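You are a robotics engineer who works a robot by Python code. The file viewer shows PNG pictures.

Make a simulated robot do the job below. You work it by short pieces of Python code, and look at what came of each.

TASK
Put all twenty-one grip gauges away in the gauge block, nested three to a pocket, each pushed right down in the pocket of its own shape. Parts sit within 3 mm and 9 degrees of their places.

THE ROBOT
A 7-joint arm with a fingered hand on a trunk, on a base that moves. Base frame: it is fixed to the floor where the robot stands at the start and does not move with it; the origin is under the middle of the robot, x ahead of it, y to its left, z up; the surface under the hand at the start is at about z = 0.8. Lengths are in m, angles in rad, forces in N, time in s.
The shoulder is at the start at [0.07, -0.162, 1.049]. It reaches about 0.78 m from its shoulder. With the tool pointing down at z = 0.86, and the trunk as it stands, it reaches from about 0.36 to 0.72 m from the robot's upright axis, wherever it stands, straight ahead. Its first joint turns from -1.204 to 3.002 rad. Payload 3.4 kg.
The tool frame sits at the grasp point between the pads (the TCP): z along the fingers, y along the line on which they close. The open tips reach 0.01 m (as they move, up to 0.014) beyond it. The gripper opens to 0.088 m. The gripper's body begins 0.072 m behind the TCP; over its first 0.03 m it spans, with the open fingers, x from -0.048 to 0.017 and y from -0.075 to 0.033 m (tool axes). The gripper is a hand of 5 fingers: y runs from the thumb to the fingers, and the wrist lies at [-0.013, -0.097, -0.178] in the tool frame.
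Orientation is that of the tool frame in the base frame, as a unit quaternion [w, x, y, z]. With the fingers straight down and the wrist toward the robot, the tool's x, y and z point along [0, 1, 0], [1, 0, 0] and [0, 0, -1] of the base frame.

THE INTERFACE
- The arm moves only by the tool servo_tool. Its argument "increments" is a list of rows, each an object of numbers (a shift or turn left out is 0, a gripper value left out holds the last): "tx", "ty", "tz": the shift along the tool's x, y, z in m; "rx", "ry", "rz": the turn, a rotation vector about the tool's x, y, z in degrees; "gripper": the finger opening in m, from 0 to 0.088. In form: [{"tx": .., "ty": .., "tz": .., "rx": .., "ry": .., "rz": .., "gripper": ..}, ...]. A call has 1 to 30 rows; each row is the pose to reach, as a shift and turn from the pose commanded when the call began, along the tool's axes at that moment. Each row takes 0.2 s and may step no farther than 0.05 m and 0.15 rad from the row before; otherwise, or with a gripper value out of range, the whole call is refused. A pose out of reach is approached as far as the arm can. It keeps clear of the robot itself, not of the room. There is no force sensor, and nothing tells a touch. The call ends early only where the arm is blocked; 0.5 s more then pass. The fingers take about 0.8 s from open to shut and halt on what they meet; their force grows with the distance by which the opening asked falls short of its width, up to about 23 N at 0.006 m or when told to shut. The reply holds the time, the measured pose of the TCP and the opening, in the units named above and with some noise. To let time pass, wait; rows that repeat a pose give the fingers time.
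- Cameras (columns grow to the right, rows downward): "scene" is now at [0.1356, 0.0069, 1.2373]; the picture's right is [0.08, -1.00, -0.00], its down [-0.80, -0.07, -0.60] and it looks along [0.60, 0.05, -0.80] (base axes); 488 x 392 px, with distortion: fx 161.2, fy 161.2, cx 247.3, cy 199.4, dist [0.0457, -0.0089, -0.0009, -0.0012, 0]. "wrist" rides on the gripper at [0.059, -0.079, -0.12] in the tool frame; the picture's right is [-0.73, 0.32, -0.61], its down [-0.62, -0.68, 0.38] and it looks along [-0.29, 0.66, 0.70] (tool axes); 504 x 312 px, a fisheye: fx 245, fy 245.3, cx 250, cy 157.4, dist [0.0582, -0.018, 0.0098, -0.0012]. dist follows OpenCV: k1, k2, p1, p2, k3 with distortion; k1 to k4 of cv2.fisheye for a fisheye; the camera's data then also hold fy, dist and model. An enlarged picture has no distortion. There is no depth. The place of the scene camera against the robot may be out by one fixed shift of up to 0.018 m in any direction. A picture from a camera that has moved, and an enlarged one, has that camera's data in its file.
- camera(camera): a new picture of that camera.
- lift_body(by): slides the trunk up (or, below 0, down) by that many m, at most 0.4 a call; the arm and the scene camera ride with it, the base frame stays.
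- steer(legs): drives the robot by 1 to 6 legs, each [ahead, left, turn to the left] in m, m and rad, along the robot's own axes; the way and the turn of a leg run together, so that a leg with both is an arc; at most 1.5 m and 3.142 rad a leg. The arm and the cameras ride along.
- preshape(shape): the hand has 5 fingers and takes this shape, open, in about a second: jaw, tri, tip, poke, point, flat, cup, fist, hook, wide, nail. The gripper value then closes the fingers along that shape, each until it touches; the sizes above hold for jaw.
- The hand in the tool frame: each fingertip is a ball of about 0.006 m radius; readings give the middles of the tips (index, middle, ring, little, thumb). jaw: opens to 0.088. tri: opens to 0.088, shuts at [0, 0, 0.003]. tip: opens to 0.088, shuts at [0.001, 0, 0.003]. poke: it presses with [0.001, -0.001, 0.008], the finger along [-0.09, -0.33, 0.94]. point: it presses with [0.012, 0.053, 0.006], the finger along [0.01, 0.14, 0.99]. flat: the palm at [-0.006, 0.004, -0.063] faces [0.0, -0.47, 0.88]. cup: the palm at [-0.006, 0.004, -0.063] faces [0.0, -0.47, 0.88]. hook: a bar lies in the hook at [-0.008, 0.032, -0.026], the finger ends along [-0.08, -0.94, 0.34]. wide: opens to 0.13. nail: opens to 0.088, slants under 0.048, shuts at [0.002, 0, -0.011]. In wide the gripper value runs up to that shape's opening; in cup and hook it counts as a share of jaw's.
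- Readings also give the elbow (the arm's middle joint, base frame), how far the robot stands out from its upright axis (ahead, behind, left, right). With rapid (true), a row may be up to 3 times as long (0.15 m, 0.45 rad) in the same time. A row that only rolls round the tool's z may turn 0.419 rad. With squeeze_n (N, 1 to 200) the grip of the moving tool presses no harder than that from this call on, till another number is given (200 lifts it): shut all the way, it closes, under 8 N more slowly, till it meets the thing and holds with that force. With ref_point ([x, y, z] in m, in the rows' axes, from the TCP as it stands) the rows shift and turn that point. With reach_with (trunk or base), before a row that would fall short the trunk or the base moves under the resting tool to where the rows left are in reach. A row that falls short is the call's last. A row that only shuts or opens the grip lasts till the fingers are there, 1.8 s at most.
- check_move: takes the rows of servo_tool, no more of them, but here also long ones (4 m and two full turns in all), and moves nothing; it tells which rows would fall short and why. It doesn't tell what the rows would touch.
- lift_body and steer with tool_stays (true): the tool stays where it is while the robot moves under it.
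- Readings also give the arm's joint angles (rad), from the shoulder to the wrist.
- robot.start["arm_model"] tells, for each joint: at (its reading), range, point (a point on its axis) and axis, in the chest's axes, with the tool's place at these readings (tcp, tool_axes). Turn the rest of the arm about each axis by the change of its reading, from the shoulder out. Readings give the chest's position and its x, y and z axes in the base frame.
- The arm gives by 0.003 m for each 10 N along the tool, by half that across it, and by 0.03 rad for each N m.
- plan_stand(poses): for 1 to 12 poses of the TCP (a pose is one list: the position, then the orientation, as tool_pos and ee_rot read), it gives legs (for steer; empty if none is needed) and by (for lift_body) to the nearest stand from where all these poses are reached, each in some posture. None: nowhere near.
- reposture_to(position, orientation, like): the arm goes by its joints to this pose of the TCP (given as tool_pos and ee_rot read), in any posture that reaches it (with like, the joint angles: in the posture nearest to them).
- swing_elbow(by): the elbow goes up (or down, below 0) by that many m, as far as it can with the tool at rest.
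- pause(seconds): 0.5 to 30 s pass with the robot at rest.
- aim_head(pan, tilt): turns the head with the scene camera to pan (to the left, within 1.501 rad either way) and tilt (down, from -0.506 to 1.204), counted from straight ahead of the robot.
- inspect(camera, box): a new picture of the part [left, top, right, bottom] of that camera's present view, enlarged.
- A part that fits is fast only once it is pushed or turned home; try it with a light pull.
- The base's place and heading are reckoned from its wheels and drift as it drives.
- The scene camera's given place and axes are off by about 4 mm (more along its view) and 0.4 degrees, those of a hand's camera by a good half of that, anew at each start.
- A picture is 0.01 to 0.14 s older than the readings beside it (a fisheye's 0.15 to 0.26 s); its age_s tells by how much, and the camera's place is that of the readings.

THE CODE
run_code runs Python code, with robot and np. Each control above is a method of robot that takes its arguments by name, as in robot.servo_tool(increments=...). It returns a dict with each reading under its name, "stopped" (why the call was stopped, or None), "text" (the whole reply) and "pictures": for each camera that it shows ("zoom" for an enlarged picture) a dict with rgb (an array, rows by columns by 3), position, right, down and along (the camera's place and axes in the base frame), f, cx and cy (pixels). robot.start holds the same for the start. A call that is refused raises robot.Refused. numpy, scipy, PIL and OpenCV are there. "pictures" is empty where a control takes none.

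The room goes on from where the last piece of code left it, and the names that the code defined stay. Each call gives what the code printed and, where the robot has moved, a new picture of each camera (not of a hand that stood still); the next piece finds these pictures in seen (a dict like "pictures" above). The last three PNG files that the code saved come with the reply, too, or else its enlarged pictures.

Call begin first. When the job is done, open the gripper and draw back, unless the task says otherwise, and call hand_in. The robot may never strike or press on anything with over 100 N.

Request:
begin()

```text
The code runs in /workdir/runs/start0.
clock: 0.0
tool_pos: [0.2704, 0.1919, 1.0045]
ee_rot: [0.0, 0.707, 0.707, 0.0]
gripper_width: 0.0879
shape: jaw
fingertips: [[0.0048, 0.0489, 0.0014], [-0.0093, 0.0501, 0.0032], [-0.0225, 0.0505, 0.0003], [-0.0359, 0.0478, -0.0158], [-0.0004, -0.0503, 0.0011]]
joint angles: [2.529, -0.264, -1.597, 1.897, -1.316, 1.377, -1.011]
elbow: [0.2374, -0.0543, 1.2887]
trunk travel left (down, up): [-0.535, 0.405]
robot x, y, heading: [0.0019, -0.0013, -0.001]
stands out: [0.335, 0.261, 0.27, 0.261]
chest position: [0.0007, -0.0001, 1.0483]
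chest axes: [[1.0, 0.0, -0.0002], [0.0, 1.0, 0.0001], [0.0002, -0.0001, 1.0]]
head pan, tilt: [0.082, 0.925]
at 0 s; pictures: scene, wrist
```

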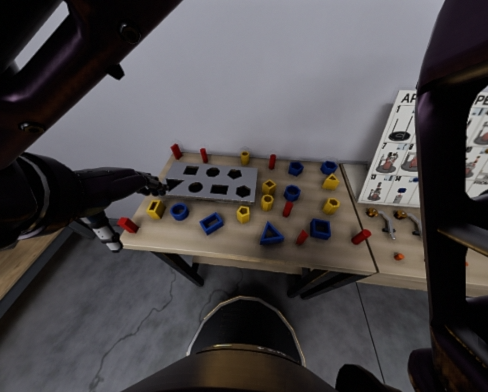

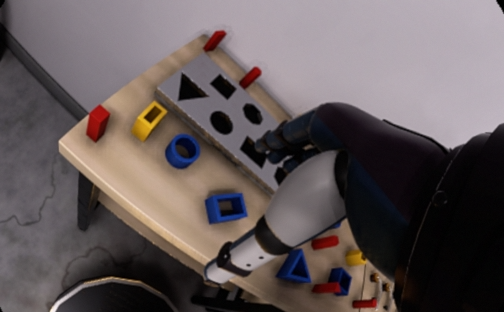

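```python
import json, time
print(robot.start.keys())
for k,v in robot.start.items():
    if k not in ('pictures','text'): print(k, v)
for c,p in robot.start['pictures'].items():
    print(c, {k:v for k,v in p.items() if k!='rgb'})
r=robot.inspect(camera='scene', box=[110,130,250,260])
print({k:v for k,v in r['pictures']['zoom'].items() if k!='rgb'}, r['pictures']['zoom']['rgb'].shape)
r=robot.inspect(camera='scene', box=[240,130,380,260])
print(r['text'])
```

```text
dict_keys(['stopped', 'text', 'clock', 'tool_pos', 'ee_rot', 'gripper_width', 'shape', 'fingertips', 'joint angles', 'elbow', 'trunk travel left (down, up)', 'robot x, y, heading', 'stands out', 'chest position', 'chest axes', 'head pan, tilt', 'pictures', 'arm_model'])
stopped None
clock 0.0
tool_pos [0.2704, 0.1919, 1.0045]
ee_rot [0.0, 0.707, 0.707, 0.0]
gripper_width 0.0879
shape jaw
fingertips [[0.0048, 0.0489, 0.0014], [-0.0093, 0.0501, 0.0032], [-0.0225, 0.0505, 0.0003], [-0.0359, 0.0478, -0.0158], [-0.0004, -0.0503, 0.0011]]
joint angles [2.529, -0.264, -1.597, 1.897, -1.316, 1.377, -1.011]
elbow [0.2374, -0.0543, 1.2887]
trunk travel left (down, up) [-0.535, 0.405]
robot x, y, heading [0.0019, -0.0013, -0.001]
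stands out [0.335, 0.261, 0.27, 0.261]
chest position [0.0007, -0.0001, 1.0483]
chest axes [[1.0, 0.0, -0.0002], [0.0, 1.0, 0.0001], [0.0002, -0.0001, 1.0]]
head pan, tilt [0.082, 0.925]
arm_model {'at': [2.52828, -0.2632, -1.59628, 1.8963, -1.31545, 1.37637, -1.01055], 'range': [[-1.15192, 2.96706], [-0.40143, 2.56563], [-2.56563, 2.56563], [0.03491, 2.51327], [-2.86234, 2.86234], [-1.41372, 1.41372], [-3.00197, 3.00197]], 'point': [[0.0698, -0.095, 0.0], [0.0698, -0.1615, 0.0], [0.1213, -0.1374, 0.0732], [0.2378, -0.0536, 0.2375], [0.2266, 0.0317, 0.2177], [0.1734, 0.1793, 0.1346], [0.2065, 0.1793, 0.0906]], 'axis': [[0.0, -1.0, 0.0001], [0.8178, -0.0001, -0.5755], [0.5557, 0.2603, 0.7896], [-0.8214, 0.0247, 0.5699], [-0.2998, 0.8313, -0.4681], [-0.677, -0.5311, -0.5096], [0.6016, -0.0003, -0.7988]], 'slides': [False, False, False, False, False, False, False], 'tcp': [0.2702, 0.1918, -0.0433], 'tool_axes': [[0.0005, 1.0, 0.0], [1.0, -0.0005, -0.0003], [-0.0003, 0.0, -1.0]]}
scene {'position': array([0.1356, 0.0069, 1.2373]), 'right': array([ 8.280e-02, -9.966e-01, -2.000e-04]), 'down': array([-0.7962, -0.066 , -0.6015]), 'along': array([ 0.5994,  0.0499, -0.7989]), 'f': 161.2, 'cx': 247.3, 'cy': 199.4, 'fy': 161.2, 'dist': array([ 0.0457, -0.0089, -0.0009, -0.0012,  0.    ]), 'model': 'radial', 'age_s': 0.109}
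wrist {'position': array([0.1913, 0.2513, 1.1265]), 'right': array([ 0.3232, -0.7262,  0.6068]), 'down': array([-0.6821, -0.6232, -0.3826]), 'along': array([ 0.656 , -0.2902, -0.6968]), 'f': 245.0, 'cx': 250.0, 'cy': 157.4, 'fy': 245.3, 'dist': array([ 0.0582, -0.018 ,  0.0098, -0.0012]), 'model': 'fisheye', 'age_s': 0.177}
{'position': array([0.1356, 0.0069, 1.2373]), 'right': array([ 8.280e-02, -9.966e-01, -2.000e-04]), 'down': array([-0.7962, -0.066 , -0.6015]), 'along': array([ 0.5994,  0.0499, -0.7989]), 'f': 489.3, 'cx': 442.0, 'cy': 208.5, 'age_s': 0.109} (392, 488, 3)
3.04 times; it has an f, cx and cy of its own
at 0 s; pictures: 002_zoom.png, 003_zoom.png
```

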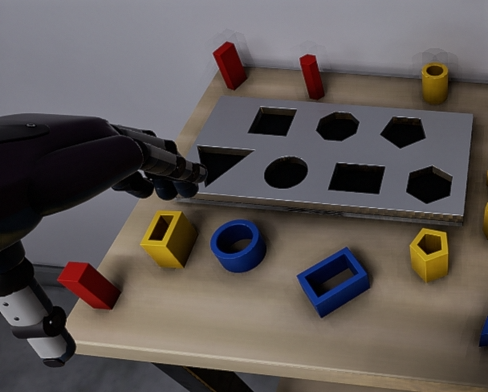

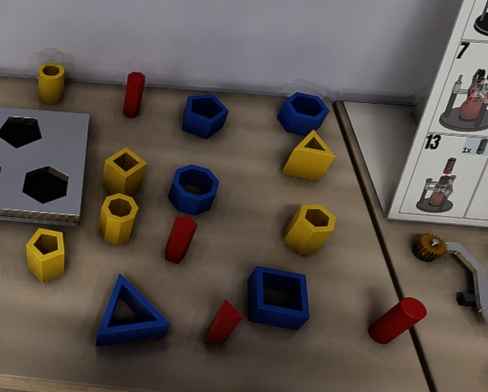

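```python
import cv2, os
from PIL import Image
from scipy.spatial.transform import Rotation as Rot
def save(name,img): 
    Image.fromarray(np.asarray(img).astype(np.uint8)).save(name)
def camR(p): return np.array([p['right'],p['down'],p['along']])
def proj(p,P):
    P=np.atleast_2d(np.asarray(P,float))
    X=(P-p['position'])@camR(p).T
    m=p.get('model',None)
    x=X[:,0]/X[:,2]; y=X[:,1]/X[:,2]
    if m=='fisheye':
        k=p['dist']; r=np.hypot(X[:,0],X[:,1]); th=np.arctan2(r,X[:,2])
        thd=th*(1+k[0]*th**2+k[1]*th**4+k[2]*th**6+k[3]*th**8)
        x=X[:,0]/np.maximum(r,1e-9)*thd; y=X[:,1]/np.maximum(r,1e-9)*thd
    elif m=='radial':
        k1,k2,p1,p2,k3=p['dist']; r2=x*x+y*y; s=1+k1*r2+k2*r2**2+k3*r2**3
        x,y=x*s+2*p1*x*y+p2*(r2+2*x*x), y*s+p1*(r2+2*y*y)+2*p2*x*y
    return np.stack([p['f']*x+p['cx'],p.get('fy',p['f'])*y+p['cy']],1)
def ray(p,uv):
    uv=np.atleast_2d(np.asarray(uv,float))
    m=p.get('model',None)
    K=np.array([[p['f'],0,p['cx']],[0,p.get('fy',p['f']),p['cy']],[0,0,1]])
    if m=='fisheye':
        xy=cv2.fisheye.undistortPoints(uv[:,None,:].copy(),K,np.array(p['dist'],float))[:,0]
    elif m=='radial':
        xy=cv2.undistortPoints(uv[:,None,:].copy(),K,np.array(p['dist'],float))[:,0]
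    else:
        xy=np.stack([(uv[:,0]-p['cx'])/p['f'],(uv[:,1]-p['cy'])/p.get('fy',p['f'])],1)
    d=np.c_[xy,np.ones(len(xy))]@camR(p)
    return d/np.linalg.norm(d,axis=1,keepdims=True)
def back(p,uv,z):
    d=ray(p,uv); t=(z-p['position'][2])/d[:,2]
    return p['position']+d*t[:,None]
def zoom(cam,box):
    return robot.inspect(camera=cam,box=[float(b) for b in box])['pictures']['zoom']
Z=[]
for b in ([110,135,191,200],[180,135,261,200],[255,135,336,200]):
    Z.append(zoom('scene',b))
    print(Z[-1]['f'],Z[-1]['cx'],Z[-1]['cy'])
print(back(robot.start['pictures']['scene'],[[122,249],[377,275],[338,163],[175,150]],0.8))
```

```text
983.4 819.5 387.3
978.0 404.6 387.7
978.6 -45.7 387.8
[[ 0.26866727  0.35665873  0.8       ]
 [ 0.25808175 -0.30287379  0.8       ]
 [ 0.67615045 -0.31432601  0.8       ]
 [ 0.70473514  0.36848932  0.8       ]]
at 0 s; pictures: 004_zoom.png, 005_zoom.png, 006_zoom.png
```

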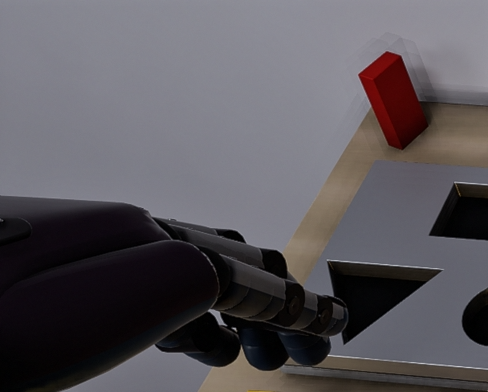

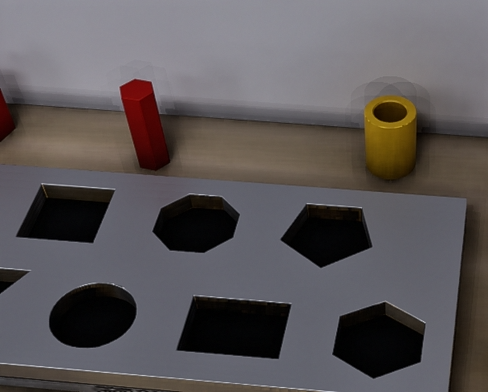

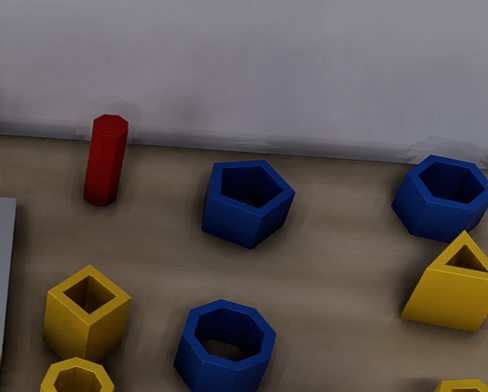

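```python
def tiles(cam,box,tw=81,th=65,ov=6):
    l,t,r,b=box; out=[]
    nx=max(1,int(np.ceil((r-l-ov)/(tw-ov)))); ny=max(1,int(np.ceil((b-t-ov)/(th-ov))))
    for y in (np.linspace(t,b-th,ny) if ny>1 else [(t+b-th)/2]):
        for x in (np.linspace(l,r-tw,nx) if nx>1 else [(l+r-tw)/2]):
            out.append(zoom(cam,[round(x),round(y),round(x)+tw,round(y)+th]))
    return out
def ortho(pics,xr,yr,z,res=0.0005):
    # image up=+x, left=+y
    xs=np.arange(xr[1],xr[0],-res); ys=np.arange(yr[1],yr[0],-res)
    X,Y=np.meshgrid(xs,ys,indexing='ij')
    P=np.stack([X.ravel(),Y.ravel(),np.full(X.size,z)],1)
    out=np.zeros(X.shape+(3,),np.uint8); best=np.zeros(X.shape)
    for p in pics:
        uv=proj(p,P).reshape(X.shape+(2,)).astype(np.float32)
        h,w=p['rgb'].shape[:2]
        d=np.minimum(np.minimum(uv[...,0],w-1-uv[...,0]),np.minimum(uv[...,1],h-1-uv[...,1]))
        im=cv2.remap(np.ascontiguousarray(p['rgb']),uv[...,0],uv[...,1],cv2.INTER_LINEAR)
        m=d>best; out[m]=im[m]; best[m]=d[m]
    return out
t=time.time()
T0=tiles('scene',[110,135,385,260])
print(len(T0),time.time()-t)
im=ortho(T0,(0.24,0.80),(-0.38,0.42),0.8,0.0006)
save('o.png',im); print(im.shape)
```

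```text
12 10.932673454284668
(934, 1334, 3)
at 0 s; pictures: o.png
```

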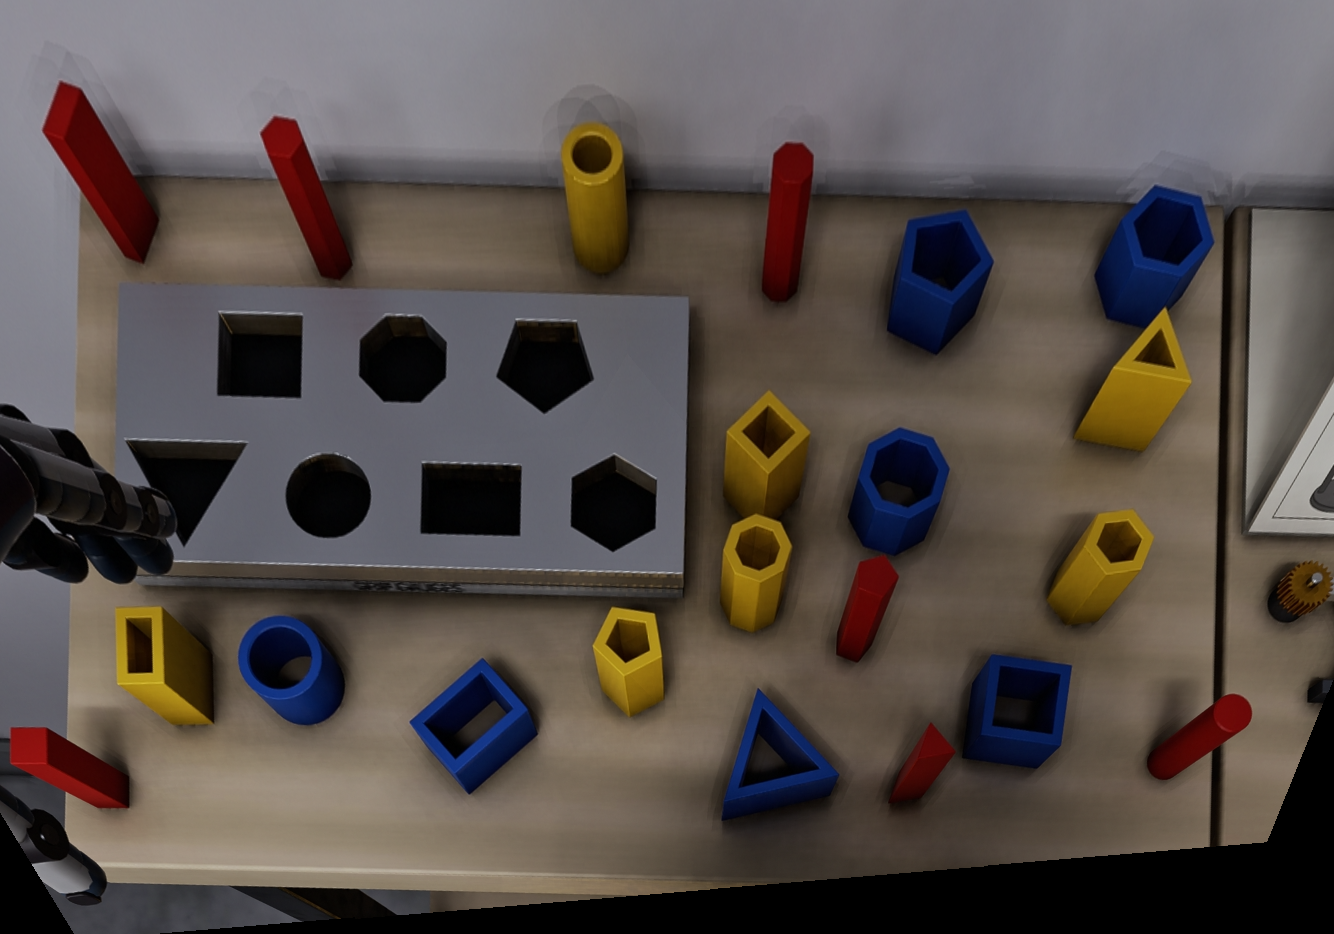

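```python
for i in range(5):
    r=robot.pause(seconds=0.5); print(r['tool_pos'],r['ee_rot'],r['gripper_width'],r['joint angles'],r['chest position'])
for i in range(3):
    p=robot.camera(camera='wrist')['pictures']['wrist']; print(p['position'],p['along'],p['right'])
for sh in ['tri','tip','nail']:
    r=robot.preshape(shape=sh); print(sh,r['gripper_width'],r['fingertips'])
    for g in [0.06,0.045,0.03,0.018]:
        r=robot.servo_tool(increments=[{'gripper':g}]); print('  ',g,r['gripper_width'],r['fingertips'])
r=robot.preshape(shape='tri')
r=robot.servo_tool(increments=[{'gripper':0.04}])
print(r['text'])
```

```text
[0.2704, 0.192, 1.0045] [0.0, 0.707, 0.707, 0.0] 0.0879 [2.529, -0.264, -1.597, 1.897, -1.316, 1.377, -1.011] [0.0007, -0.0001, 1.0483]
[0.2704, 0.1919, 1.0045] [0.0, 0.707, 0.707, 0.0] 0.0879 [2.529, -0.264, -1.597, 1.897, -1.316, 1.377, -1.011] [0.0007, -0.0001, 1.0483]
[0.2704, 0.1919, 1.0045] [0.0, 0.707, 0.707, 0.0] 0.0879 [2.529, -0.264, -1.597, 1.897, -1.316, 1.377, -1.011] [0.0007, -0.0001, 1.0483]
[0.2704, 0.1919, 1.0045] [0.0, 0.707, 0.707, 0.0] 0.0879 [2.529, -0.264, -1.597, 1.897, -1.316, 1.377, -1.011] [0.0007, -0.0001, 1.0483]
[0.2704, 0.1919, 1.0045] [0.0, 0.707, 0.707, 0.0] 0.0879 [2.529, -0.264, -1.597, 1.897, -1.316, 1.377, -1.011] [0.0007, -0.0001, 1.0483]
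[0.1913 0.2513 1.1265] [ 0.656  -0.2901 -0.6968] [ 0.3232 -0.7262  0.6068]
[0.1913 0.2513 1.1265] [ 0.656  -0.2901 -0.6968] [ 0.3232 -0.7262  0.6068]
[0.1913 0.2513 1.1265] [ 0.656  -0.2901 -0.6968] [ 0.3232 -0.7262  0.6068]
tri 0.0865 [[0.0069, 0.049, 0.002], [-0.0065, 0.05, 0.003], [-0.0206, -0.006, -0.0426], [-0.0298, -0.0071, -0.0462], [-0.0004, -0.0503, 0.0011]]
   0.06 0.0618 [[0.0065, 0.0364, 0.0044], [-0.0077, 0.0355, 0.0031], [-0.0206, -0.0058, -0.0457], [-0.031, -0.0062, -0.0517], [-0.0002, -0.0359, 0.0036]]
   0.045 0.0433 [[0.0078, 0.0279, 0.0028], [-0.0082, 0.0271, 0.003], [-0.0211, -0.0057, -0.0474], [-0.031, -0.0062, -0.0517], [-0.0005, -0.0281, 0.0023]]
   0.03 0.0287 [[0.0068, 0.0217, 0.0033], [-0.0074, 0.0215, 0.0033], [-0.0213, -0.0065, -0.0462], [-0.031, -0.0062, -0.0517], [-0.0006, -0.0215, 0.0031]]
   0.018 0.0172 [[0.0076, 0.0137, 0.003], [-0.0071, 0.0158, 0.0038], [-0.0213, -0.0065, -0.0462], [-0.0298, -0.007, -0.0521], [-0.0003, -0.0156, 0.0015]]
tip 0.0815 [[0.0004, 0.0485, 0.0022], [-0.007, -0.003, -0.0366], [-0.0213, -0.0065, -0.0462], [-0.0298, -0.007, -0.0521], [0.0003, -0.0493, 0.002]]
   0.06 0.0601 [[0.0, 0.0365, 0.0036], [-0.0081, -0.0034, -0.04], [-0.0206, -0.0062, -0.0469], [-0.0315, -0.0075, -0.0519], [0.0002, -0.0363, 0.0026]]
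   0.045 0.0438 [[0.0003, 0.0276, 0.0025], [-0.0081, -0.0034, -0.04], [-0.0206, -0.0062, -0.0469], [-0.0304, -0.0066, -0.0526], [-0.0003, -0.0295, 0.0034]]
   0.03 0.0305 [[0.0001, 0.02, 0.003], [-0.0071, -0.0033, -0.0385], [-0.0206, -0.0062, -0.0469], [-0.0304, -0.0066, -0.0526], [-0.0003, -0.0207, 0.0018]]
   0.018 0.0153 [[0.0013, 0.0122, 0.0028], [-0.0073, -0.0038, -0.0393], [-0.0206, -0.0062, -0.0469], [-0.0312, -0.0064, -0.0521], [0.0001, -0.0134, 0.0022]]
nail 0.0785 [[0.0005, 0.045, 0.0029], [-0.0073, -0.0038, -0.0393], [-0.0201, -0.0066, -0.0457], [-0.0312, -0.0064, -0.0521], [-0.0006, -0.0501, 0.0005]]
   0.06 0.0594 [[0.0005, 0.0359, -0.0036], [-0.0081, -0.0028, -0.039], [-0.0201, -0.0066, -0.0457], [-0.0317, -0.0072, -0.0506], [0.0009, -0.0364, -0.0039]]
   0.045 0.043 [[0.0008, 0.0278, -0.0111], [-0.0081, -0.0028, -0.039], [-0.0201, -0.0066, -0.0457], [-0.0312, -0.0075, -0.0524], [0.0005, -0.0284, -0.0106]]
   0.03 0.0304 [[0.0015, 0.0204, -0.0104], [-0.0085, -0.0031, -0.0401], [-0.0216, -0.0064, -0.0467], [-0.0312, -0.0075, -0.0524], [0.001, -0.022, -0.0123]]
   0.018 0.0168 [[0.0016, 0.0119, -0.011], [-0.0069, -0.0031, -0.0399], [-0.0216, -0.0064, -0.0467], [-0.0312, -0.0075, -0.0524], [0.0022, -0.0141, -0.012]]
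clock: 23.0
tool_pos: [0.2704, 0.1919, 1.0045]
ee_rot: [0.0, 0.707, 0.707, 0.0]
gripper_width: 0.0392
shape: tri
fingertips: [[0.0076, 0.0258, 0.0031], [-0.007, 0.0253, 0.0042], [-0.0208, -0.006, -0.0463], [-0.0312, -0.0075, -0.0524], [-0.0006, -0.0259, 0.0019]]
joint angles: [2.529, -0.264, -1.597, 1.897, -1.316, 1.377, -1.011]
elbow: [0.2374, -0.0543, 1.2887]
joints allow a turn about the tool's z of: [0.0, -1.745]
trunk travel left (down, up): [-0.535, 0.405]
robot x, y, heading: [0.0019, -0.0013, -0.001]
stands out: [0.325, 0.261, 0.27, 0.261]
chest position: [0.0007, -0.0001, 1.0483]
chest axes: [[1.0, 0.0, -0.0002], [0.0, 1.0, 0.0001], [0.0002, -0.0001, 1.0]]
head pan, tilt: [0.082, 0.925]
at 23 s; pictures: scene, wrist
```

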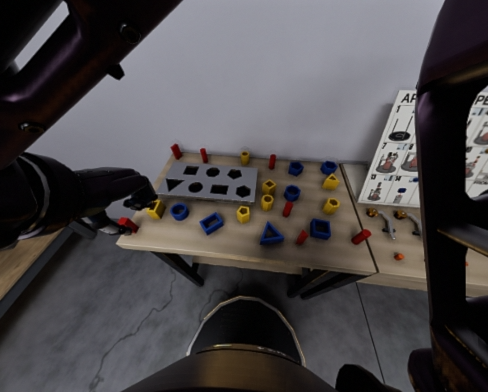

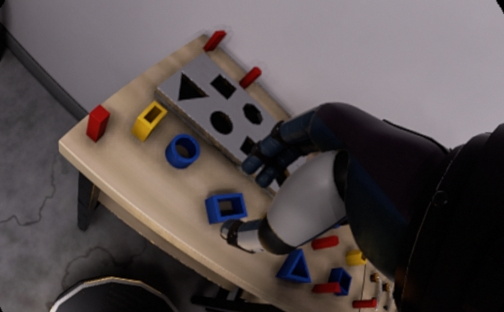

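```python
from scipy.optimize import least_squares
AM=robot.start['arm_model']
R0=np.array([[0,1,0],[1,0,0],[0,0,-1.]]).T
def Rz(a): return Rot.from_euler('z',a,degrees=True).as_matrix()
def Ryaw(a): return Rz(a)@R0
def q2R(q): return Rot.from_quat([q[1],q[2],q[3],q[0]]).as_matrix()
def R2q(R):
    q=Rot.from_matrix(R).as_quat(); return [float(q[3]),float(q[0]),float(q[1]),float(q[2])]
def yaw_of(R): return np.degrees(np.arctan2(R[1,1],R[0,1]))
AX=np.array(AM['axis']); AX/=np.linalg.norm(AX,axis=1,keepdims=True); PT=np.array(AM['point']); AT=np.array(AM['at']); RG=np.array(AM['range'])
def fk(q,chest=(0,0,1.0483),pts=False):
    R=np.eye(3); t=np.zeros(3); out=[]
    for i in range(7):
        out.append(R@PT[i]+t+chest)
        Ri=Rot.from_rotvec(AX[i]*(q[i]-AT[i])).as_matrix()
        t=R@(PT[i]-Ri@PT[i])+t; R=R@Ri
    p=R@np.array(AM['tcp'])+t+chest; Rt=R@np.array(AM['tool_axes']).T
    return (p,Rt,np.array(out)) if pts else (p,Rt)
def ik(p,R,q0,chest=(0,0,1.0483),marg=0.05):
    lo=RG[:,0]+marg; hi=RG[:,1]-marg; mid=(lo+hi)/2
    def f(q):
        pp,RR=fk(q,chest)
        return np.r_[(pp-p)*10,Rot.from_matrix(RR@R.T).as_rotvec(),0.003*(q-mid)/(hi-lo)]
    s=least_squares(f,np.clip(q0,lo+1e-3,hi-1e-3),bounds=(lo,hi),max_nfev=60)
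    return s.x,np.linalg.norm(s.fun[:6])
LAST=r
CMD={'p':np.array(r['tool_pos']),'R':q2R(r['ee_rot'])}
def rows_for(way,step=0.03,astep=0.1,p0=None,R0_=None):
    # way: list of (p,R,grip or None)
    p0=CMD['p'] if p0 is None else p0; Rs=CMD['R'] if R0_ is None else R0_
    out=[]; pp,RR=p0,Rs
    for (p,R,g) in way:
        p=np.asarray(p,float); rv=Rot.from_matrix(RR.T@R).as_rotvec()
        n=max(1,int(np.ceil(max(np.linalg.norm(p-pp)/step,np.linalg.norm(rv)/astep)-1e-9)))
        for i in range(1,n+1):
            out.append((pp+(p-pp)*i/n,RR@Rot.from_rotvec(rv*i/n).as_matrix(),g))
        pp,RR=p,R
    return out
def rel(poses):
    rows=[]
    for p,R,g in poses:
        t=CMD['R'].T@(p-CMD['p']); rv=np.degrees(Rot.from_matrix(CMD['R'].T@R).as_rotvec())
        d=dict(tx=float(t[0]),ty=float(t[1]),tz=float(t[2]),rx=float(rv[0]),ry=float(rv[1]),rz=float(rv[2]))
        if g is not None: d['gripper']=float(g)
        rows.append(d)
    return rows
def chk(p,R):
    return robot.check_move(increments=rel([(np.asarray(p,float),R,None)]))
r=chk([0.45,0.1,0.95],Ryaw(30)); print(r['text']); print(r.keys())
q=np.array(LAST['joint angles'])
for P in [(0.64,0.335),(0.31,0.35),(0.55,0.3),(0.5,0.05),(0.33,-0.05),(0.34,-0.28),(0.63,-0.27),(0.65,0.06)]:
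    s=''
    for yw in range(-60,151,15):
        qq,e=ik(np.array([*P,0.84]),Ryaw(yw),np.array([1.2,0.5,-0.8,1.3,-0.8,0.5,-0.5]))
        s+=' %4d'%yw if e<0.003 else '    .'
    print(P,s)
```

```text
every row is in reach
fingertips at the last pose, as now bent (base frame): [[0.469, 0.119, 0.948], [0.475, 0.106, 0.947], [0.455, 0.078, 0.997], [0.459, 0.069, 1.003], [0.427, 0.087, 0.949]]
dict_keys(['stopped', 'text', 'every row is in reach', 'fingertips at the last pose, as now bent (base frame)', 'pictures'])
(0.64, 0.335)     .    .    .    .    .    .    .    .    .    .    .    .    .    .    .
(0.31, 0.35)     .    .    .    .    .    .    .    .    .    .    .    .    .    .    .
(0.55, 0.3)     .    .    .    .    .    .    .    .    .    .    .    .    .    .    .
(0.5, 0.05)   -60  -45  -30  -15    0   15   30   45   60   75   90  105  120  135    .
(0.33, -0.05)   -60  -45    .    .    .    .    .    .    .   75   90  105  120  135  150
(0.34, -0.28)     .    .    .    .    .    .   30   45   60   75   90  105  120    .    .
(0.63, -0.27)   -60  -45  -30  -15    0   15   30   45   60    .    .    .    .    .    .
(0.65, 0.06)     .    .  -30    .    0   15   30   45   60    .    .    .    .    .    .
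at 23 s; pictures: scene, wrist
```

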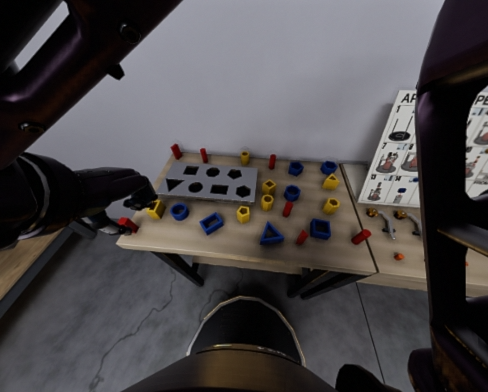

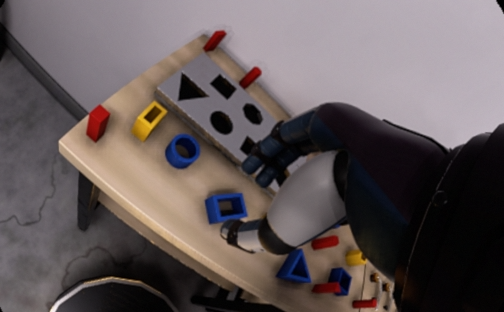

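```python
r=robot.aim_head(pan=0.9,tilt=1.1); p1=r['pictures']['scene']
r=robot.aim_head(pan=-0.5,tilt=1.2); p2=r['pictures']['scene']
r=robot.aim_head(pan=0.082,tilt=0.925); p3=r['pictures']['scene']; LAST=r
for p in (p1,p2,p3): print(p['position'],p['along'])
save('a.png',cv2.resize(np.hstack([p1['rgb'],p2['rgb']]),None,fx=1.5,fy=1.5))
print(back(p3,[[200,285],[292,296],[245,297],[188,350]],0.0))
```

```text
Traceback (most recent call last):
  File "code6", line 2, in <module>
    r=robot.aim_head(pan=0.9,tilt=1.1); p1=r['pictures']['scene']
                                           ~~~~~~~~~~~~~^^^^^^^^^
KeyError: 'scene'
at 25 s; pictures: scene, wrist
```

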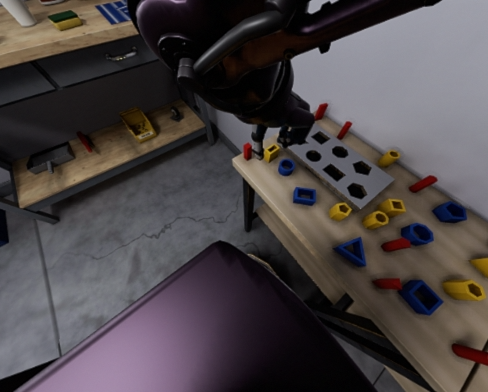

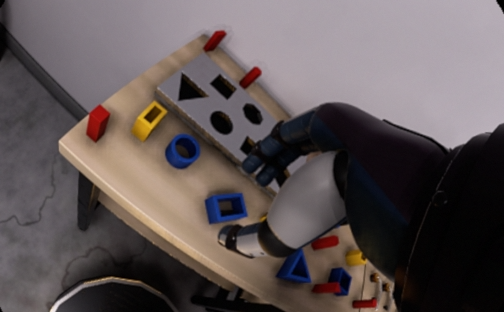

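```python
def cam(c): return robot.camera(camera=c)['pictures'][c]
p1=cam('scene'); print(p1['position'],p1['along'])
print('floor pts',back(p1,[[247,231],[213,140],[55,222],[5,243],[300,300]],0.0))
r=robot.aim_head(pan=0.082,tilt=0.925); LAST=r; p3=cam('scene'); print(p3['position'],p3['along'])
print(back(p3,[[200,285],[292,296],[245,297],[188,350]],0.0))
def rodr(ax,a):
    K=np.array([[0,-ax[2],ax[1]],[ax[2],0,-ax[0]],[-ax[1],ax[0],0]])
    return np.eye(3)+np.sin(a)[:,None,None]*K+(1-np.cos(a))[:,None,None]*(K@K)
def fkb(Q):
    n=len(Q); R=np.tile(np.eye(3),(n,1,1)); t=np.zeros((n,3)); ps=[];as_=[]
    for i in range(7):
        ps.append(R@PT[i]+t); as_.append(R@AX[i])
        Ri=rodr(AX[i],Q[:,i]-AT[i])
        t=np.einsum('nij,nj->ni',R,PT[i]-Ri@PT[i])+t; R=R@Ri
    p=R@np.array(AM['tcp'])+t; Rt=R@np.array(AM['tool_axes']).T
    return p,Rt,np.stack(ps,1),np.stack(as_,1)
def ikb(P,Rs,Q,it=60,marg=0.06):
    Q=Q.copy(); lo=RG[:,0]+marg; hi=RG[:,1]-marg
    for k in range(it):
        p,Rt,ps,as_=fkb(Q)
        e=np.c_[(P-p)*3,Rot.from_matrix(Rs@Rt.transpose(0,2,1)).as_rotvec()]
        J=np.concatenate([3*np.cross(as_,p[:,None]-ps),as_],2).transpose(0,2,1)
        g=np.einsum('nij,ni->nj',J,e)
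        lock=((Q<=lo+1e-6)&(g<0))|((Q>=hi-1e-6)&(g>0))
        J=J*(~lock)[:,None,:]
        dq=np.einsum('nij,ni->nj',J,np.linalg.solve(J@J.transpose(0,2,1)+0.003*np.eye(6),e[...,None])[...,0])
        dq*=np.minimum(1,0.4/np.maximum(np.abs(dq).max(1),1e-9))[:,None]
        Q=np.clip(Q+dq,lo,hi)
    p,Rt,ps,as_=fkb(Q)
    e=np.c_[(P-p)*3,Rot.from_matrix(Rs@Rt.transpose(0,2,1)).as_rotvec()]
    return Q,np.linalg.norm(e,axis=1),ps
SEEDS=np.array([[1.2,0.5,-0.8,1.3,-0.8,0.5,-0.5],[2.5,-0.2,-1.6,1.6,-1.3,1.2,-1.0],[1.0,0.3,0,1.2,-1.5,1,-1],[1.8,0.6,-1.5,1.2,0,0.8,0],[1.5,0.3,-1,1,-0.5,1,-1.5],[1.5,0.3,-1,1,-1.5,1,0.5]])
def reachmap(pts,bx,by,hd,cz,yaws=range(-60,151,15),z=0.85):
    yaws=list(yaws); P=[];Rs=[];Q=[]
    for pt in pts:
        for yw in yaws:
            for s in SEEDS:
                P.append(Rz(-hd)@(np.array([pt[0]-bx,pt[1]-by,z-cz]))); Rs.append(Ryaw(yw-hd)); Q.append(s)
    Q,e,ps=ikb(np.array(P),np.array(Rs),np.array(Q))
    ok=(e<0.003).reshape(len(pts),len(yaws),-1).any(2)
    print('stand',bx,by,hd,cz)
    for pt,o in zip(pts,ok): print('%-14s'%str(pt),''.join(' %4d'%y if k else '    .' for y,k in zip(yaws,o)))
PTS=[(0.64,0.335),(0.31,0.35),(0.5,0.3),(0.56,0.25),(0.5,0.05),(0.33,-0.05),(0.34,-0.28),(0.63,-0.27),(0.65,0.06)]
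reachmap(PTS,0,0,0,1.05)
reachmap(PTS,0,0.2,0,1.1)
reachmap(PTS,0,0.15,40,1.1)
reachmap(PTS,0,0.15,40,1.2)
```

```text
[0.0947 0.0563 1.2236] [ 0.2817  0.3566 -0.8908]
floor pts [[ 0.30960969  0.33220543  0.        ]
 [ 0.63177346  1.30935502  0.        ]
 [-0.78623098  1.30055568  0.        ]
 [-1.08527789  1.3385554   0.        ]
 [ 0.29875263 -0.22781169  0.        ]]
[0.1356 0.0068 1.2373] [ 0.5996  0.0491 -0.7988]
[[ 0.31264865  0.34326627  0.        ]
 [ 0.29857104 -0.27383708  0.        ]
 [ 0.26695422  0.03237021  0.        ]
 [-0.00161802  0.32364141  0.        ]]
stand 0 0 0 1.05
(0.64, 0.335)      .    .    .    .    .    .    .    .    .    .    .    .    .    .    .
(0.31, 0.35)       .    .    .    .    .    .    .    .    .    .    .    .    .    .    .
(0.5, 0.3)         .    .    .    .    .    .    .    .    .    .    .    .    .    .    .
(0.56, 0.25)       .    .    .    .    .    .   30   45   60    .    .    .    .    .    .
(0.5, 0.05)      -60  -45  -30  -15    0   15   30   45   60   75   90  105  120  135    .
(0.33, -0.05)    -60  -45    .    .    .    .    .    .    .    .   90  105  120  135  150
(0.34, -0.28)      .    .    .    .    .    .   30   45   60   75   90  105  120    .    .
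(0.63, -0.27)    -60  -45  -30  -15    0   15   30   45   60    .    .    .    .    .    .
(0.65, 0.06)       .    .  -30  -15    0   15   30   45   60    .    .    .    .    .    .
stand 0 0.2 0 1.1
(0.64, 0.335)      .    .    .    .    0   15   30   45    .    .    .    .    .    .    .
(0.31, 0.35)       .    .    .    .    .   15   30   45   60   75   90  105  120  135  150
(0.5, 0.3)         .  -45  -30  -15    0   15   30   45   60   75   90  105  120  135    .
(0.56, 0.25)     -60  -45  -30  -15    0   15   30   45   60   75   90  105    .    .    .
(0.5, 0.05)      -60  -45  -30  -15    0   15   30   45   60   75   90  105  120  135    .
(0.33, -0.05)      .    .    .    .    .    .    .   45   60   75   90  105  120  135  150
(0.34, -0.28)    -60  -45  -30  -15    0   15   30   45   60   75   90    .    .    .    .
(0.63, -0.27)    -60  -45  -30  -15    0    .    .    .    .    .    .    .    .    .    .
(0.65, 0.06)     -60  -45  -30  -15    0   15   30   45   60    .    .    .    .    .    .
stand 0 0.15 40 1.1
(0.64, 0.335)      .  -45  -30  -15    0   15   30   45   60   75   90  105    .    .    .
(0.31, 0.35)     -60  -45  -30  -15    0   15    .    .    .    .   90  105  120  135  150
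(0.5, 0.3)         .    .  -30  -15    0   15   30   45   60   75   90  105  120  135  150
(0.56, 0.25)       .    .  -30  -15    0   15   30   45   60   75   90  105  120  135  150
(0.5, 0.05)      -60  -45  -30  -15    0   15   30   45   60   75   90  105  120  135  150
(0.33, -0.05)      .    .    .    .    .    .    .    .   60   75   90  105  120  135  150
(0.34, -0.28)    -60  -45  -30  -15    0   15   30   45   60   75   90    .    .  135  150
(0.63, -0.27)    -60  -45  -30  -15    .   15   30    .    .    .    .    .    .    .    .
(0.65, 0.06)       .  -45  -30  -15    0   15   30   45   60   75   90  105    .    .    .
stand 0 0.15 40 1.2
(0.64, 0.335)      .  -45  -30  -15    0   15   30   45   60   75   90    .    .    .    .
(0.31, 0.35)     -60  -45  -30  -15    0    .    .   45   60   75   90  105  120  135  150
(0.5, 0.3)       -60  -45  -30  -15    0   15   30   45   60   75   90  105  120  135  150
(0.56, 0.25)     -60  -45  -30  -15    0   15   30   45   60   75   90  105  120  135  150
(0.5, 0.05)        .  -45    .  -15    0   15   30   45   60   75   90  105  120  135  150
(0.33, -0.05)      .    .    .    .    .    .   30   45   60   75   90  105  120  135  150
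(0.34, -0.28)    -60  -45  -30    .    0   15   30   45   60   75   90  105  120  135  150
(0.63, -0.27)    -60  -45  -30  -15    .   15    .    .    .    .    .    .    .    .    .
(0.65, 0.06)     -60  -45  -30  -15    0   15   30   45   60   75   90  105    .    .    .
at 26 s; pictures: scene, wrist
```

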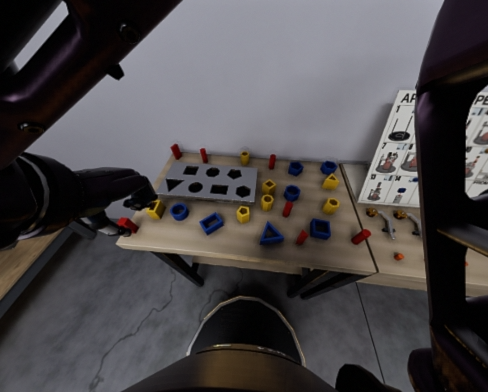

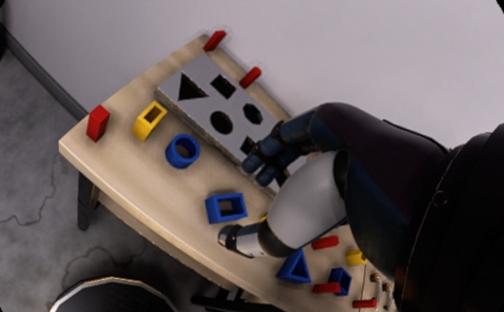

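```python
src=r'''
import numpy as np, cv2, copy
from scipy.ndimage import map_coordinates, gaussian_filter1d
NS={'tri':3,'sq':4,'rect':4,'pent':5,'hex':6,'oct':8,'circ':48}
SYM={'tri':120,'sq':90,'rect':180,'pent':72,'hex':60,'oct':45,'circ':0}
def poly(shape,a,b=None):
    if shape=='rect': return np.array([[a,-b],[a,b],[-a,b],[-a,-b]])
    n=NS[shape]; an=(np.arange(n)-0.5)*2*np.pi/n; r=a/np.cos(np.pi/n) if shape!='circ' else a
    return np.c_[r*np.cos(an),r*np.sin(an)]
# object: dict shape,kind(B,Y,R,P,K), x,y,z (centre of TOP face), yaw(deg), tx,ty (tilt deg), a,b,ai,bi,h
def oR(o): return Rot.from_rotvec(np.radians([o.get('tx',0),o.get('ty',0),0])).as_matrix()@Rz(o['yaw'])
def oT(o): return np.array([o['x'],o['y'],o['z']])
def opts(o,D):
    # D rows: ring,k,s,zf
    ring=D[:,0].astype(int);k=D[:,1].astype(int);s=D[:,2:3]
    V=poly(o['shape'],o['a'],o.get('b')); n=len(V)
    xy=V[k]*(1-s)+V[(k+1)%n]*s
    if ring.any():
        W=poly(o['shape'],o['ai'],o.get('bi'))
        xy=np.where(ring[:,None]==1,W[k]*(1-s)+W[(k+1)%n]*s,xy)
    return np.c_[xy,-D[:,3]*o['h']]@oR(o).T+oT(o)
def samples(o,C,ds=0.0015,parts='tivb'):
    V=poly(o['shape'],o['a'],o.get('b')); n=len(V); c=oR(o).T@(C-oT(o))
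    E=np.roll(V,-1,0)-V; L=np.linalg.norm(E,axis=1); N=np.c_[E[:,1],-E[:,0]]/L[:,None]
    d=c[:2]-V; cs=np.einsum('ij,ij->i',d,N)/np.linalg.norm(d,axis=1); front=cs>0
    circ=o['shape']=='circ'; D=[];D2=[];ty=[]
    def ss(l):
        if circ: return [0.0]
        m=max(2,int((l-0.002)/ds)); return np.linspace(0.001/l+0.03,1-0.001/l-0.03,m)
    for k in range(n):
        for s in ss(L[k]):
            s1,s2=((k,s),(k,s+0.01))
            if 't' in parts: D.append([0,k,s,0]);D2.append([0,k,s+0.01,0]);ty.append(0 if (not front[k] or o['kind']=='P') else 1)
            if o['kind']!='P' and 'b' in parts and cs[k]>0.2: D.append([0,k,s,1]);D2.append([0,k,s+0.01,1]);ty.append(4)
        if o.get('ai') and 'i' in parts:
            for s in ss(L[k]*o['ai']/o['a']): D.append([1,k,s,0]);D2.append([1,k,s+0.01,0]);ty.append(2)
        if o['kind'] not in 'PK' and 'v' in parts:
            f0,f1=front[k-1],front[k]
            if (f0!=f1) or (f0 and f1 and not circ and min(cs[k],cs[k-1])>0.15):
                for zf in np.linspace(0.06,0.94,int(o['h']/ds)):
                    D.append([0,k,0,zf]);D2.append([0,k,0,zf+0.01]);ty.append(3 if f0!=f1 else 5)
    return np.array(D,float),np.array(D2,float),np.array(ty)
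def hidden(P,C,occ,grow=0.0006):
    hid=np.zeros(len(P),bool)
    for o in occ:
        if o['kind']=='P': continue
        R=oR(o); p=(P-oT(o))@R; c=R.T@(C-oT(o)); d=c-p
        V=poly(o['shape'],o['a'],o.get('b'))
        if o['shape']=='circ': V=V[::3]
        E=np.roll(V,-1,0)-V; N=np.c_[E[:,1],-E[:,0]]; N/=np.linalg.norm(N,axis=1,keepdims=True)
        A=np.r_[np.c_[N,np.zeros(len(N))],[[0,0,1],[0,0,-1]]]; b=np.r_[np.einsum('ij,ij->i',N,V),0,o['h']]+grow
        num=b-p@A.T; den=d@A.T
        with np.errstate(divide='ignore',invalid='ignore'): t=num/den
        t0=np.where(den<0,t,-np.inf).max(1); t1=np.where(den>0,t,np.inf).min(1)
        hid|=(np.maximum(t0,0.0)<np.minimum(t1,1))&(t0>0.004)
    return hid
def fimg(p):
    if '_f' not in p: p['_f']=cv2.GaussianBlur((np.asarray(p['rgb']).astype(np.float32)/255)**0.75*255,(0,0),0.7)
    return p['_f']
def iscol(c,kind):
    r,g,b=c[...,0],c[...,1],c[...,2]
    if kind=='R': return (r>1.6*g)&(r>1.5*b)&(r>25)
    if kind=='Y': return (r>1.7*b)&(g>1.45*b)&(r>35)
    if kind=='B': return (b>1.6*r)&(b>1.22*g)&(b>30)
    return np.ones(r.shape,bool)
def measure(o,p,w_mm=1.5,occ=(),parts='tivb',ds=0.0015,thr=3.0,zmaxf=1.0):
    C=p['position']; D,D2,ty=samples(o,C,ds,parts)
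    P=opts(o,D); uv=proj(p,P); tv=proj(p,opts(o,D2))-uv; tv/=np.linalg.norm(tv,axis=1,keepdims=True)+1e-12
    nv=np.c_[-tv[:,1],tv[:,0]]; dep=(P-C)@p['along']
    mpp=np.median(np.abs(dep))/p['f']*1000; w=max(2.0,w_mm/mpp); H,W=p['rgb'].shape[:2]
    ok=(dep>0.02)&(uv[:,0]>w+4)&(uv[:,0]<W-w-5)&(uv[:,1]>w+4)&(uv[:,1]<H-w-5)&(D[:,3]<=zmaxf)
    if ok.sum()<3: return None
    ok&=~hidden(P,C,[q for q in occ if q is not o and q.get('name')!=o.get('name')])
    if 'mask' in p:
        ii=np.clip(np.round(uv).astype(int),0,[W-1,H-1]); ok&=p['mask'][ii[:,1],ii[:,0]]
    if ok.sum()<3: return None
    D,uv,tv,nv,ty=D[ok],uv[ok],tv[ok],nv[ok],ty[ok]; nvis=len(D)
    k=int(np.ceil(w*2))+7; s=np.arange(-k,k+1)*0.5; F=fimg(p); prof=0
    for tt in (-1.5,0,1.5):
        g=(uv[:,None]+nv[:,None]*s[None,:,None]+tv[:,None]*tt).astype(np.float32)
        prof=prof+cv2.remap(F,g[...,0],g[...,1],cv2.INTER_LINEAR,borderMode=cv2.BORDER_REPLICATE)/3
    G=np.linalg.norm(gaussian_filter1d(prof,1.4,axis=1,order=1),axis=2)*2
    pk=(G>=np.roll(G,1,1))&(G>np.roll(G,-1,1))&(np.abs(s)<=w)
    if o['kind'] in 'RYB':
        m=iscol(prof,o['kind']); a=np.roll(m,5,1); b=np.roll(m,-5,1)
        pk&=np.where((ty==5)[:,None],a&b,a|b)
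    sc=np.where(pk,np.sqrt(G)*np.exp(-0.5*(s/(0.9*w))**2),0); j=sc.argmax(1); i=np.arange(len(j))
    good=(sc[i,j]>0)&(G[i,j]>thr); j=np.clip(j,1,len(s)-2)
    y0,y1,y2=G[i,j-1],G[i,j],G[i,j+1]; off=s[j]+0.5*np.clip(0.5*(y0-y2)/np.minimum(y0-2*y1+y2,-1e-6),-1,1)
    if good.sum()<3: return None
    wt=np.clip(y1/12,0.3,1)*np.where(ty==4,0.6,1)*np.where(ty==5,0.6,1)
    return dict(D=D[good],uv=(uv+nv*off[:,None])[good],n=nv[good],w=wt[good],mpp=mpp,ty=ty[good],nvis=nvis)
def resid(o,p,m): return np.einsum('ij,ij->i',proj(p,opts(o,m['D']))-m['uv'],m['n'])
SC={'x':1e-3,'y':1e-3,'z':1e-3,'a':1e-3,'b':1e-3,'ai':1e-3,'bi':1e-3,'h':1e-3,'yaw':1,'tx':1,'ty':1}
def fit(o,pics,keys=('x','y','yaw'),ws=(3,2,1.2,0.8,0.6),occ=(),parts='tivb',prior=None,ds=0.0015,zmaxf=1.0):
    o=dict(o); keys=[k for k in keys if not (k=='yaw' and o['shape']=='circ') and (k in o or k in('tx','ty'))]
    for k in keys: o.setdefault(k,0.0)
    o0=dict(o); prior=prior or {}
    for w in ws:
        M=[(p,measure(o,p,w,occ,parts,ds,zmaxf=zmaxf)) for p in pics]; M=[(p,m) for p,m in M if m]
        if not M: o['n']=0; o['rms']=9; o['frac']=0; return o
        def mk(v):
            q=dict(o)
            for k,d in zip(keys,v): q[k]=o[k]+d*SC[k]
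            return q
        def f(v):
            q=mk(v)
            return np.concatenate([resid(q,p,m)*m['w']*m['mpp']/max(0.25*w,0.6*m['mpp'],0.1) for p,m in M]+[[(q[k]-o0[k])/SC[k]/prior.get(k,50) for k in keys]])
        v=np.zeros(len(keys))
        for it in range(4):
            r0=f(v); J=np.stack([(f(v+0.01*e)-r0)/0.01 for e in np.eye(len(keys))],1)
            W=1/(1+r0**2); W[-len(keys):]=1
            Hh=J.T@(J*W[:,None]); v=v-np.linalg.solve(Hh,J.T@(W*r0))
        o=mk(v)
    r=np.concatenate([resid(o,p,m)*m['mpp'] for p,m in M]); tol=np.concatenate([np.full(len(m['w']),max(0.25,0.8*m['mpp'])) for p,m in M])
    inl=np.abs(r)<tol
    o['n']=int(inl.sum()); o['frac']=inl.sum()/sum(m['nvis'] for p,m in M); o['rms']=float(np.sqrt(np.mean(r[inl]**2))) if inl.any() else 9
    o['sd']=dict(zip(keys,np.sqrt(np.diag(np.linalg.inv(Hh))).round(2)))
    return o
def overlay(p,objs,occ=(),s=1,gain=1.0):
    im=cv2.resize(np.clip((np.asarray(p['rgb'])/255.)**gain*255,0,255).astype(np.uint8),None,fx=s,fy=s,interpolation=cv2.INTER_CUBIC)
    for o in objs:
        D,D2,ty=samples(o,p['position'],0.002); P=opts(o,D)
        ok=((P-p['position'])@p['along']>0.02)&~hidden(P,p['position'],[q for q in occ if q.get('name')!=o.get('name')])
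        for u in (proj(p,P)[ok]+0.5)*s-0.5:
            if abs(u).max()<5000: cv2.circle(im,(int(u[0]*16),int(u[1]*16)),14,(0,255,0),-1,cv2.LINE_AA,4)
    return im
def show(o):
    s='%-7s xyz %.4f %.4f %.4f yaw %6.1f'%(o['name'],o['x'],o['y'],o['z'],o['yaw'])
    if o.get('tx') or o.get('ty'): s+=' tilt %.1f %.1f'%(o['tx'],o['ty'])
    for k in ('a','b','ai','bi','h'):
        if o.get(k): s+=' %s %.2f'%(k,o[k]*1000)
    if 'n' in o: s+=' | n %d fr %.2f rms %.2f'%(o['n'],o['frac'],o['rms'])
    print(s)
'''
open('fitlib.py','w').write(src); exec(src)
C0=T0[0]['position']
def px2(px,py,z):
    P=np.array([0.80-py*0.0006,0.42-px*0.0006]); return C0[:2]+(P-C0[:2])*(C0[2]-z)/(C0[2]-0.8)
HH={'B':0.03,'Y':0.042,'R':0.055,'P':0.02}
init={'R':dict(rect=(62,110),hex=(281,136),oct=(793,162),pent=(877,574),tri=(934,748),circ=(1232,712),sq=(29,746)),
'Y':dict(circ=(592,152),sq=(769,432),oct=(757,546),pent=(628,637),rect=(140,646),tri=(1157,353),hex=(1119,540)),
'B':dict(circ=(280,656),rect=(471,714),tri=(775,753),sq=(1027,700),oct=(902,472),pent=(948,253),hex=(1168,227)),
'P':dict(sq=(260,355),oct=(403,358),pent=(545,361),tri=(185,475),circ=(328,495),rect=(471,498),hex=(613,502))}
AP={'P':0.0243,'B':0.0232,'Y':0.0163,'R':0.0095}
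OB={}
for kind,dd in init.items():
    for sh,(px,py) in dd.items():
        z=0.8+HH[kind]; x,y=px2(px,py,z); a=AP[kind]
        o=dict(name=kind+sh,kind=kind,shape=sh,x=x,y=y,z=z,yaw=0.,h=HH[kind],a=a)
        if sh=='tri': o['a']={'P':0.0202,'B':0.019,'Y':0.012,'R':0.0062}[kind]
        if sh=='pent': o['a']=a-0.001
        if sh=='rect': o['a']=a+0.0043; o['b']=a-0.004
        if kind in 'BY':
            o['ai']=o['a']-0.006
            if sh=='rect': o['bi']=o['b']-0.006
        best=None
        for yw in (np.arange(0,SYM[sh],12.) if sh!='circ' else [0.]):
            q=fit(dict(o,yaw=yw),T0,('x','y','yaw'),ws=(2.5,1.5,1),parts='ti',ds=0.003)
            if best is None or q['n']>best['n']: best=q
        OB[o['name']]=fit(best,T0,('x','y','yaw','a','b','ai','bi'),ws=(1.5,1.2,1,0.8),parts='ti'); show(OB[o['name']])
```

```text
Rrect   xyz 0.6585 0.3361 0.8550 yaw  160.9 a 14.37 b 5.95 h 55.00 | n 54 fr 0.93 rms 0.06
Rhex    xyz 0.6447 0.2204 0.8550 yaw   -9.2 a 10.06 h 55.00 | n 35 fr 0.97 rms 0.14
Roct    xyz 0.6310 -0.0477 0.8550 yaw   41.6 a 10.62 h 55.00 | n 29 fr 0.91 rms 0.10
Rpent   xyz 0.4145 -0.0915 0.8550 yaw   15.5 a 9.65 h 55.00 | n 68 fr 0.85 rms 0.14
Rtri    xyz 0.3263 -0.1219 0.8550 yaw   70.6 a 6.00 h 55.00 | n 50 fr 0.94 rms 0.06
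Rcirc   xyz 0.3426 -0.2783 0.8550 yaw    0.0 a 10.05 h 55.00 | n 51 fr 0.94 rms 0.06
Rsq     xyz 0.3254 0.3533 0.8550 yaw    0.3 a 9.65 h 55.00 | n 86 fr 0.98 rms 0.09
Ycirc   xyz 0.6527 0.0595 0.8420 yaw    0.0 a 16.72 ai 10.57 h 42.00 | n 188 fr 0.98 rms 0.13
Ysq     xyz 0.5020 -0.0362 0.8420 yaw   44.4 a 16.27 ai 10.30 h 42.00 | n 256 fr 1.00 rms 0.09
Yoct    xyz 0.4392 -0.0303 0.8420 yaw  -13.3 a 17.51 ai 11.34 h 42.00 | n 162 fr 0.73 rms 0.20
Ypent   xyz 0.3894 0.0395 0.8420 yaw   63.6 a 16.33 ai 10.34 h 42.00 | n 388 fr 1.00 rms 0.08
Yrect   xyz 0.3863 0.3048 0.8420 yaw    1.5 a 20.95 b 12.66 ai 14.88 bi 6.81 h 42.00 | n 276 fr 1.00 rms 0.09
Ytri    xyz 0.5461 -0.2469 0.8420 yaw   49.6 a 12.26 ai 6.49 h 42.00 | n 206 fr 0.88 rms 0.14
Yhex    xyz 0.4426 -0.2265 0.8420 yaw    7.6 a 16.62 ai 10.73 h 42.00 | n 217 fr 0.99 rms 0.11
Bcirc   xyz 0.3870 0.2354 0.8300 yaw    0.0 a 23.41 ai 17.35 h 30.00 | n 303 fr 0.97 rms 0.13
Brect   xyz 0.3546 0.1302 0.8300 yaw  131.3 a 27.57 b 19.34 ai 21.50 bi 13.45 h 30.00 | n 371 fr 0.92 rms 0.08
Btri    xyz 0.3329 -0.0404 0.8300 yaw   73.2 a 19.25 ai 13.44 h 30.00 | n 278 fr 1.00 rms 0.04
Bsq     xyz 0.3635 -0.1816 0.8300 yaw   -7.7 a 22.68 ai 16.92 h 30.00 | n 442 fr 0.98 rms 0.09
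Boct    xyz 0.4902 -0.1133 0.8300 yaw   28.3 a 23.75 ai 17.78 h 30.00 | n 311 fr 1.00 rms 0.10
Bpent   xyz 0.6122 -0.1358 0.8300 yaw   10.4 a 22.80 ai 16.79 h 30.00 | n 247 fr 0.97 rms 0.16
Bhex    xyz 0.6254 -0.2608 0.8300 yaw   45.9 a 23.25 ai 17.19 h 30.00 | n 225 fr 0.97 rms 0.14
Psq     xyz 0.5665 0.2526 0.8200 yaw   88.6 a 23.75 h 20.00 | n 343 fr 1.00 rms 0.17
Poct    xyz 0.5644 0.1707 0.8200 yaw   -1.3 a 24.65 h 20.00 | n 192 fr 1.00 rms 0.12
Ppent   xyz 0.5624 0.0891 0.8200 yaw   -1.2 a 23.75 h 20.00 | n 261 fr 1.00 rms 0.13
Ptri    xyz 0.4968 0.2951 0.8200 yaw   -1.3 a 20.14 h 20.00 | n 333 fr 0.92 rms 0.09
Pcirc   xyz 0.4859 0.2134 0.8200 yaw    0.0 a 24.19 h 20.00 | n 126 fr 1.00 rms 0.11
Prect   xyz 0.4838 0.1317 0.8200 yaw   88.7 a 28.40 b 20.06 h 20.00 | n 244 fr 1.00 rms 0.06
Phex    xyz 0.4817 0.0500 0.8200 yaw   28.7 a 24.11 h 20.00 | n 369 fr 1.00 rms 0.11
at 26 s; pictures: none, as the robot has not moved
```

```python
PTS=[(0.658,0.336),(0.325,0.353),(0.387,0.235),(0.355,0.13),(0.497,0.295),(0.566,0.253),(0.482,0.05),(0.333,-0.04),(0.343,-0.278),(0.625,-0.261),(0.653,0.06)]
reachmap(PTS,0,0.13,25,1.17,z=0.86)
reachmap(PTS,0,0.13,25,1.23,z=0.86)
reachmap(PTS,0,0.2,15,1.2,z=0.86)
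```

```text
stand 0 0.13 25 1.17
(0.658, 0.336)     .    .    .  -15    0   15   30   45   60    .    .    .    .    .    .
(0.325, 0.353)     .    .  -30  -15    0   15   30   45   60   75   90  105  120  135  150
(0.387, 0.235)   -60  -45  -30  -15    0   15   30   45   60   75   90  105  120  135  150
(0.355, 0.13)    -60    .    .    .    .    .    .    .    .   75   90  105  120  135  150
(0.497, 0.295)   -60  -45  -30  -15    0   15   30   45   60   75   90  105  120  135  150
(0.566, 0.253)   -60  -45  -30  -15    0   15   30   45   60   75   90  105  120  135    .
(0.482, 0.05)      .    .    .  -15    0   15   30   45   60   75   90  105  120  135  150
(0.333, -0.04)     .    .    .    .    .    .    .    .   60   75   90  105  120  135  150
(0.343, -0.278)   -60  -45  -30  -15    0   15   30   45   60   75   90  105  120  135  150
(0.625, -0.261)   -60  -45  -30  -15    0   15   30   45    .    .    .    .    .    .    .
(0.653, 0.06)    -60  -45  -30  -15    0   15   30   45   60   75   90    .    .    .    .
stand 0 0.13 25 1.23
(0.658, 0.336)     .    .    .    .    0   15   30   45    .    .    .    .    .    .    .
(0.325, 0.353)     .    .    .  -15    0   15   30   45   60   75   90  105  120  135  150
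(0.387, 0.235)   -60  -45  -30  -15    .   15   30   45   60   75   90  105  120  135  150
(0.355, 0.13)      .    .    .    .    .    .    .   45   60   75   90  105  120  135  150
(0.497, 0.295)   -60  -45  -30  -15    0   15   30   45   60   75   90  105  120  135  150
(0.566, 0.253)   -60  -45  -30  -15    0   15   30   45   60   75   90  105  120    .    .
(0.482, 0.05)      .    .  -30  -15    0   15   30   45   60   75   90  105  120  135  150
(0.333, -0.04)     .    .    .    .    .    .   30   45   60   75   90  105  120  135  150
(0.343, -0.278)     .  -45  -30  -15    0   15   30   45   60   75   90  105  120  135  150
(0.625, -0.261)   -60  -45  -30  -15    .   15   30    .    .    .    .    .    .    .    .
(0.653, 0.06)    -60  -45  -30  -15    0   15   30   45   60   75   90    .    .    .    .
stand 0 0.2 15 1.2
(0.658, 0.336)     .    .    .  -15    0   15   30   45   60    .    .    .    .    .    .
(0.325, 0.353)     .    .    .  -15    0   15   30   45   60   75   90  105  120  135  150
(0.387, 0.235)   -60  -45  -30    .    .   15   30   45   60   75   90  105  120  135  150
(0.355, 0.13)      .    .    .    .    .    .    .    .   60   75   90  105  120  135  150
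(0.497, 0.295)   -60  -45  -30  -15    0   15   30   45   60   75   90  105  120  135  150
(0.566, 0.253)   -60  -45  -30  -15    0   15   30   45   60   75   90  105  120    .    .
(0.482, 0.05)      .  -45  -30  -15    0   15   30   45   60   75   90  105  120  135  150
(0.333, -0.04)     .    .    .    .    .   15   30   45   60   75   90  105  120  135  150
(0.343, -0.278)   -60  -45  -30  -15    0   15   30   45   60   75   90    .    .    .    .
(0.625, -0.261)   -60  -45  -30  -15    0    .    .    .    .    .    .    .    .    .    .
(0.653, 0.06)    -60  -45  -30  -15    0   15   30   45   60   75    .    .    .    .    .
at 26 s; pictures: none, as the robot has not moved
```

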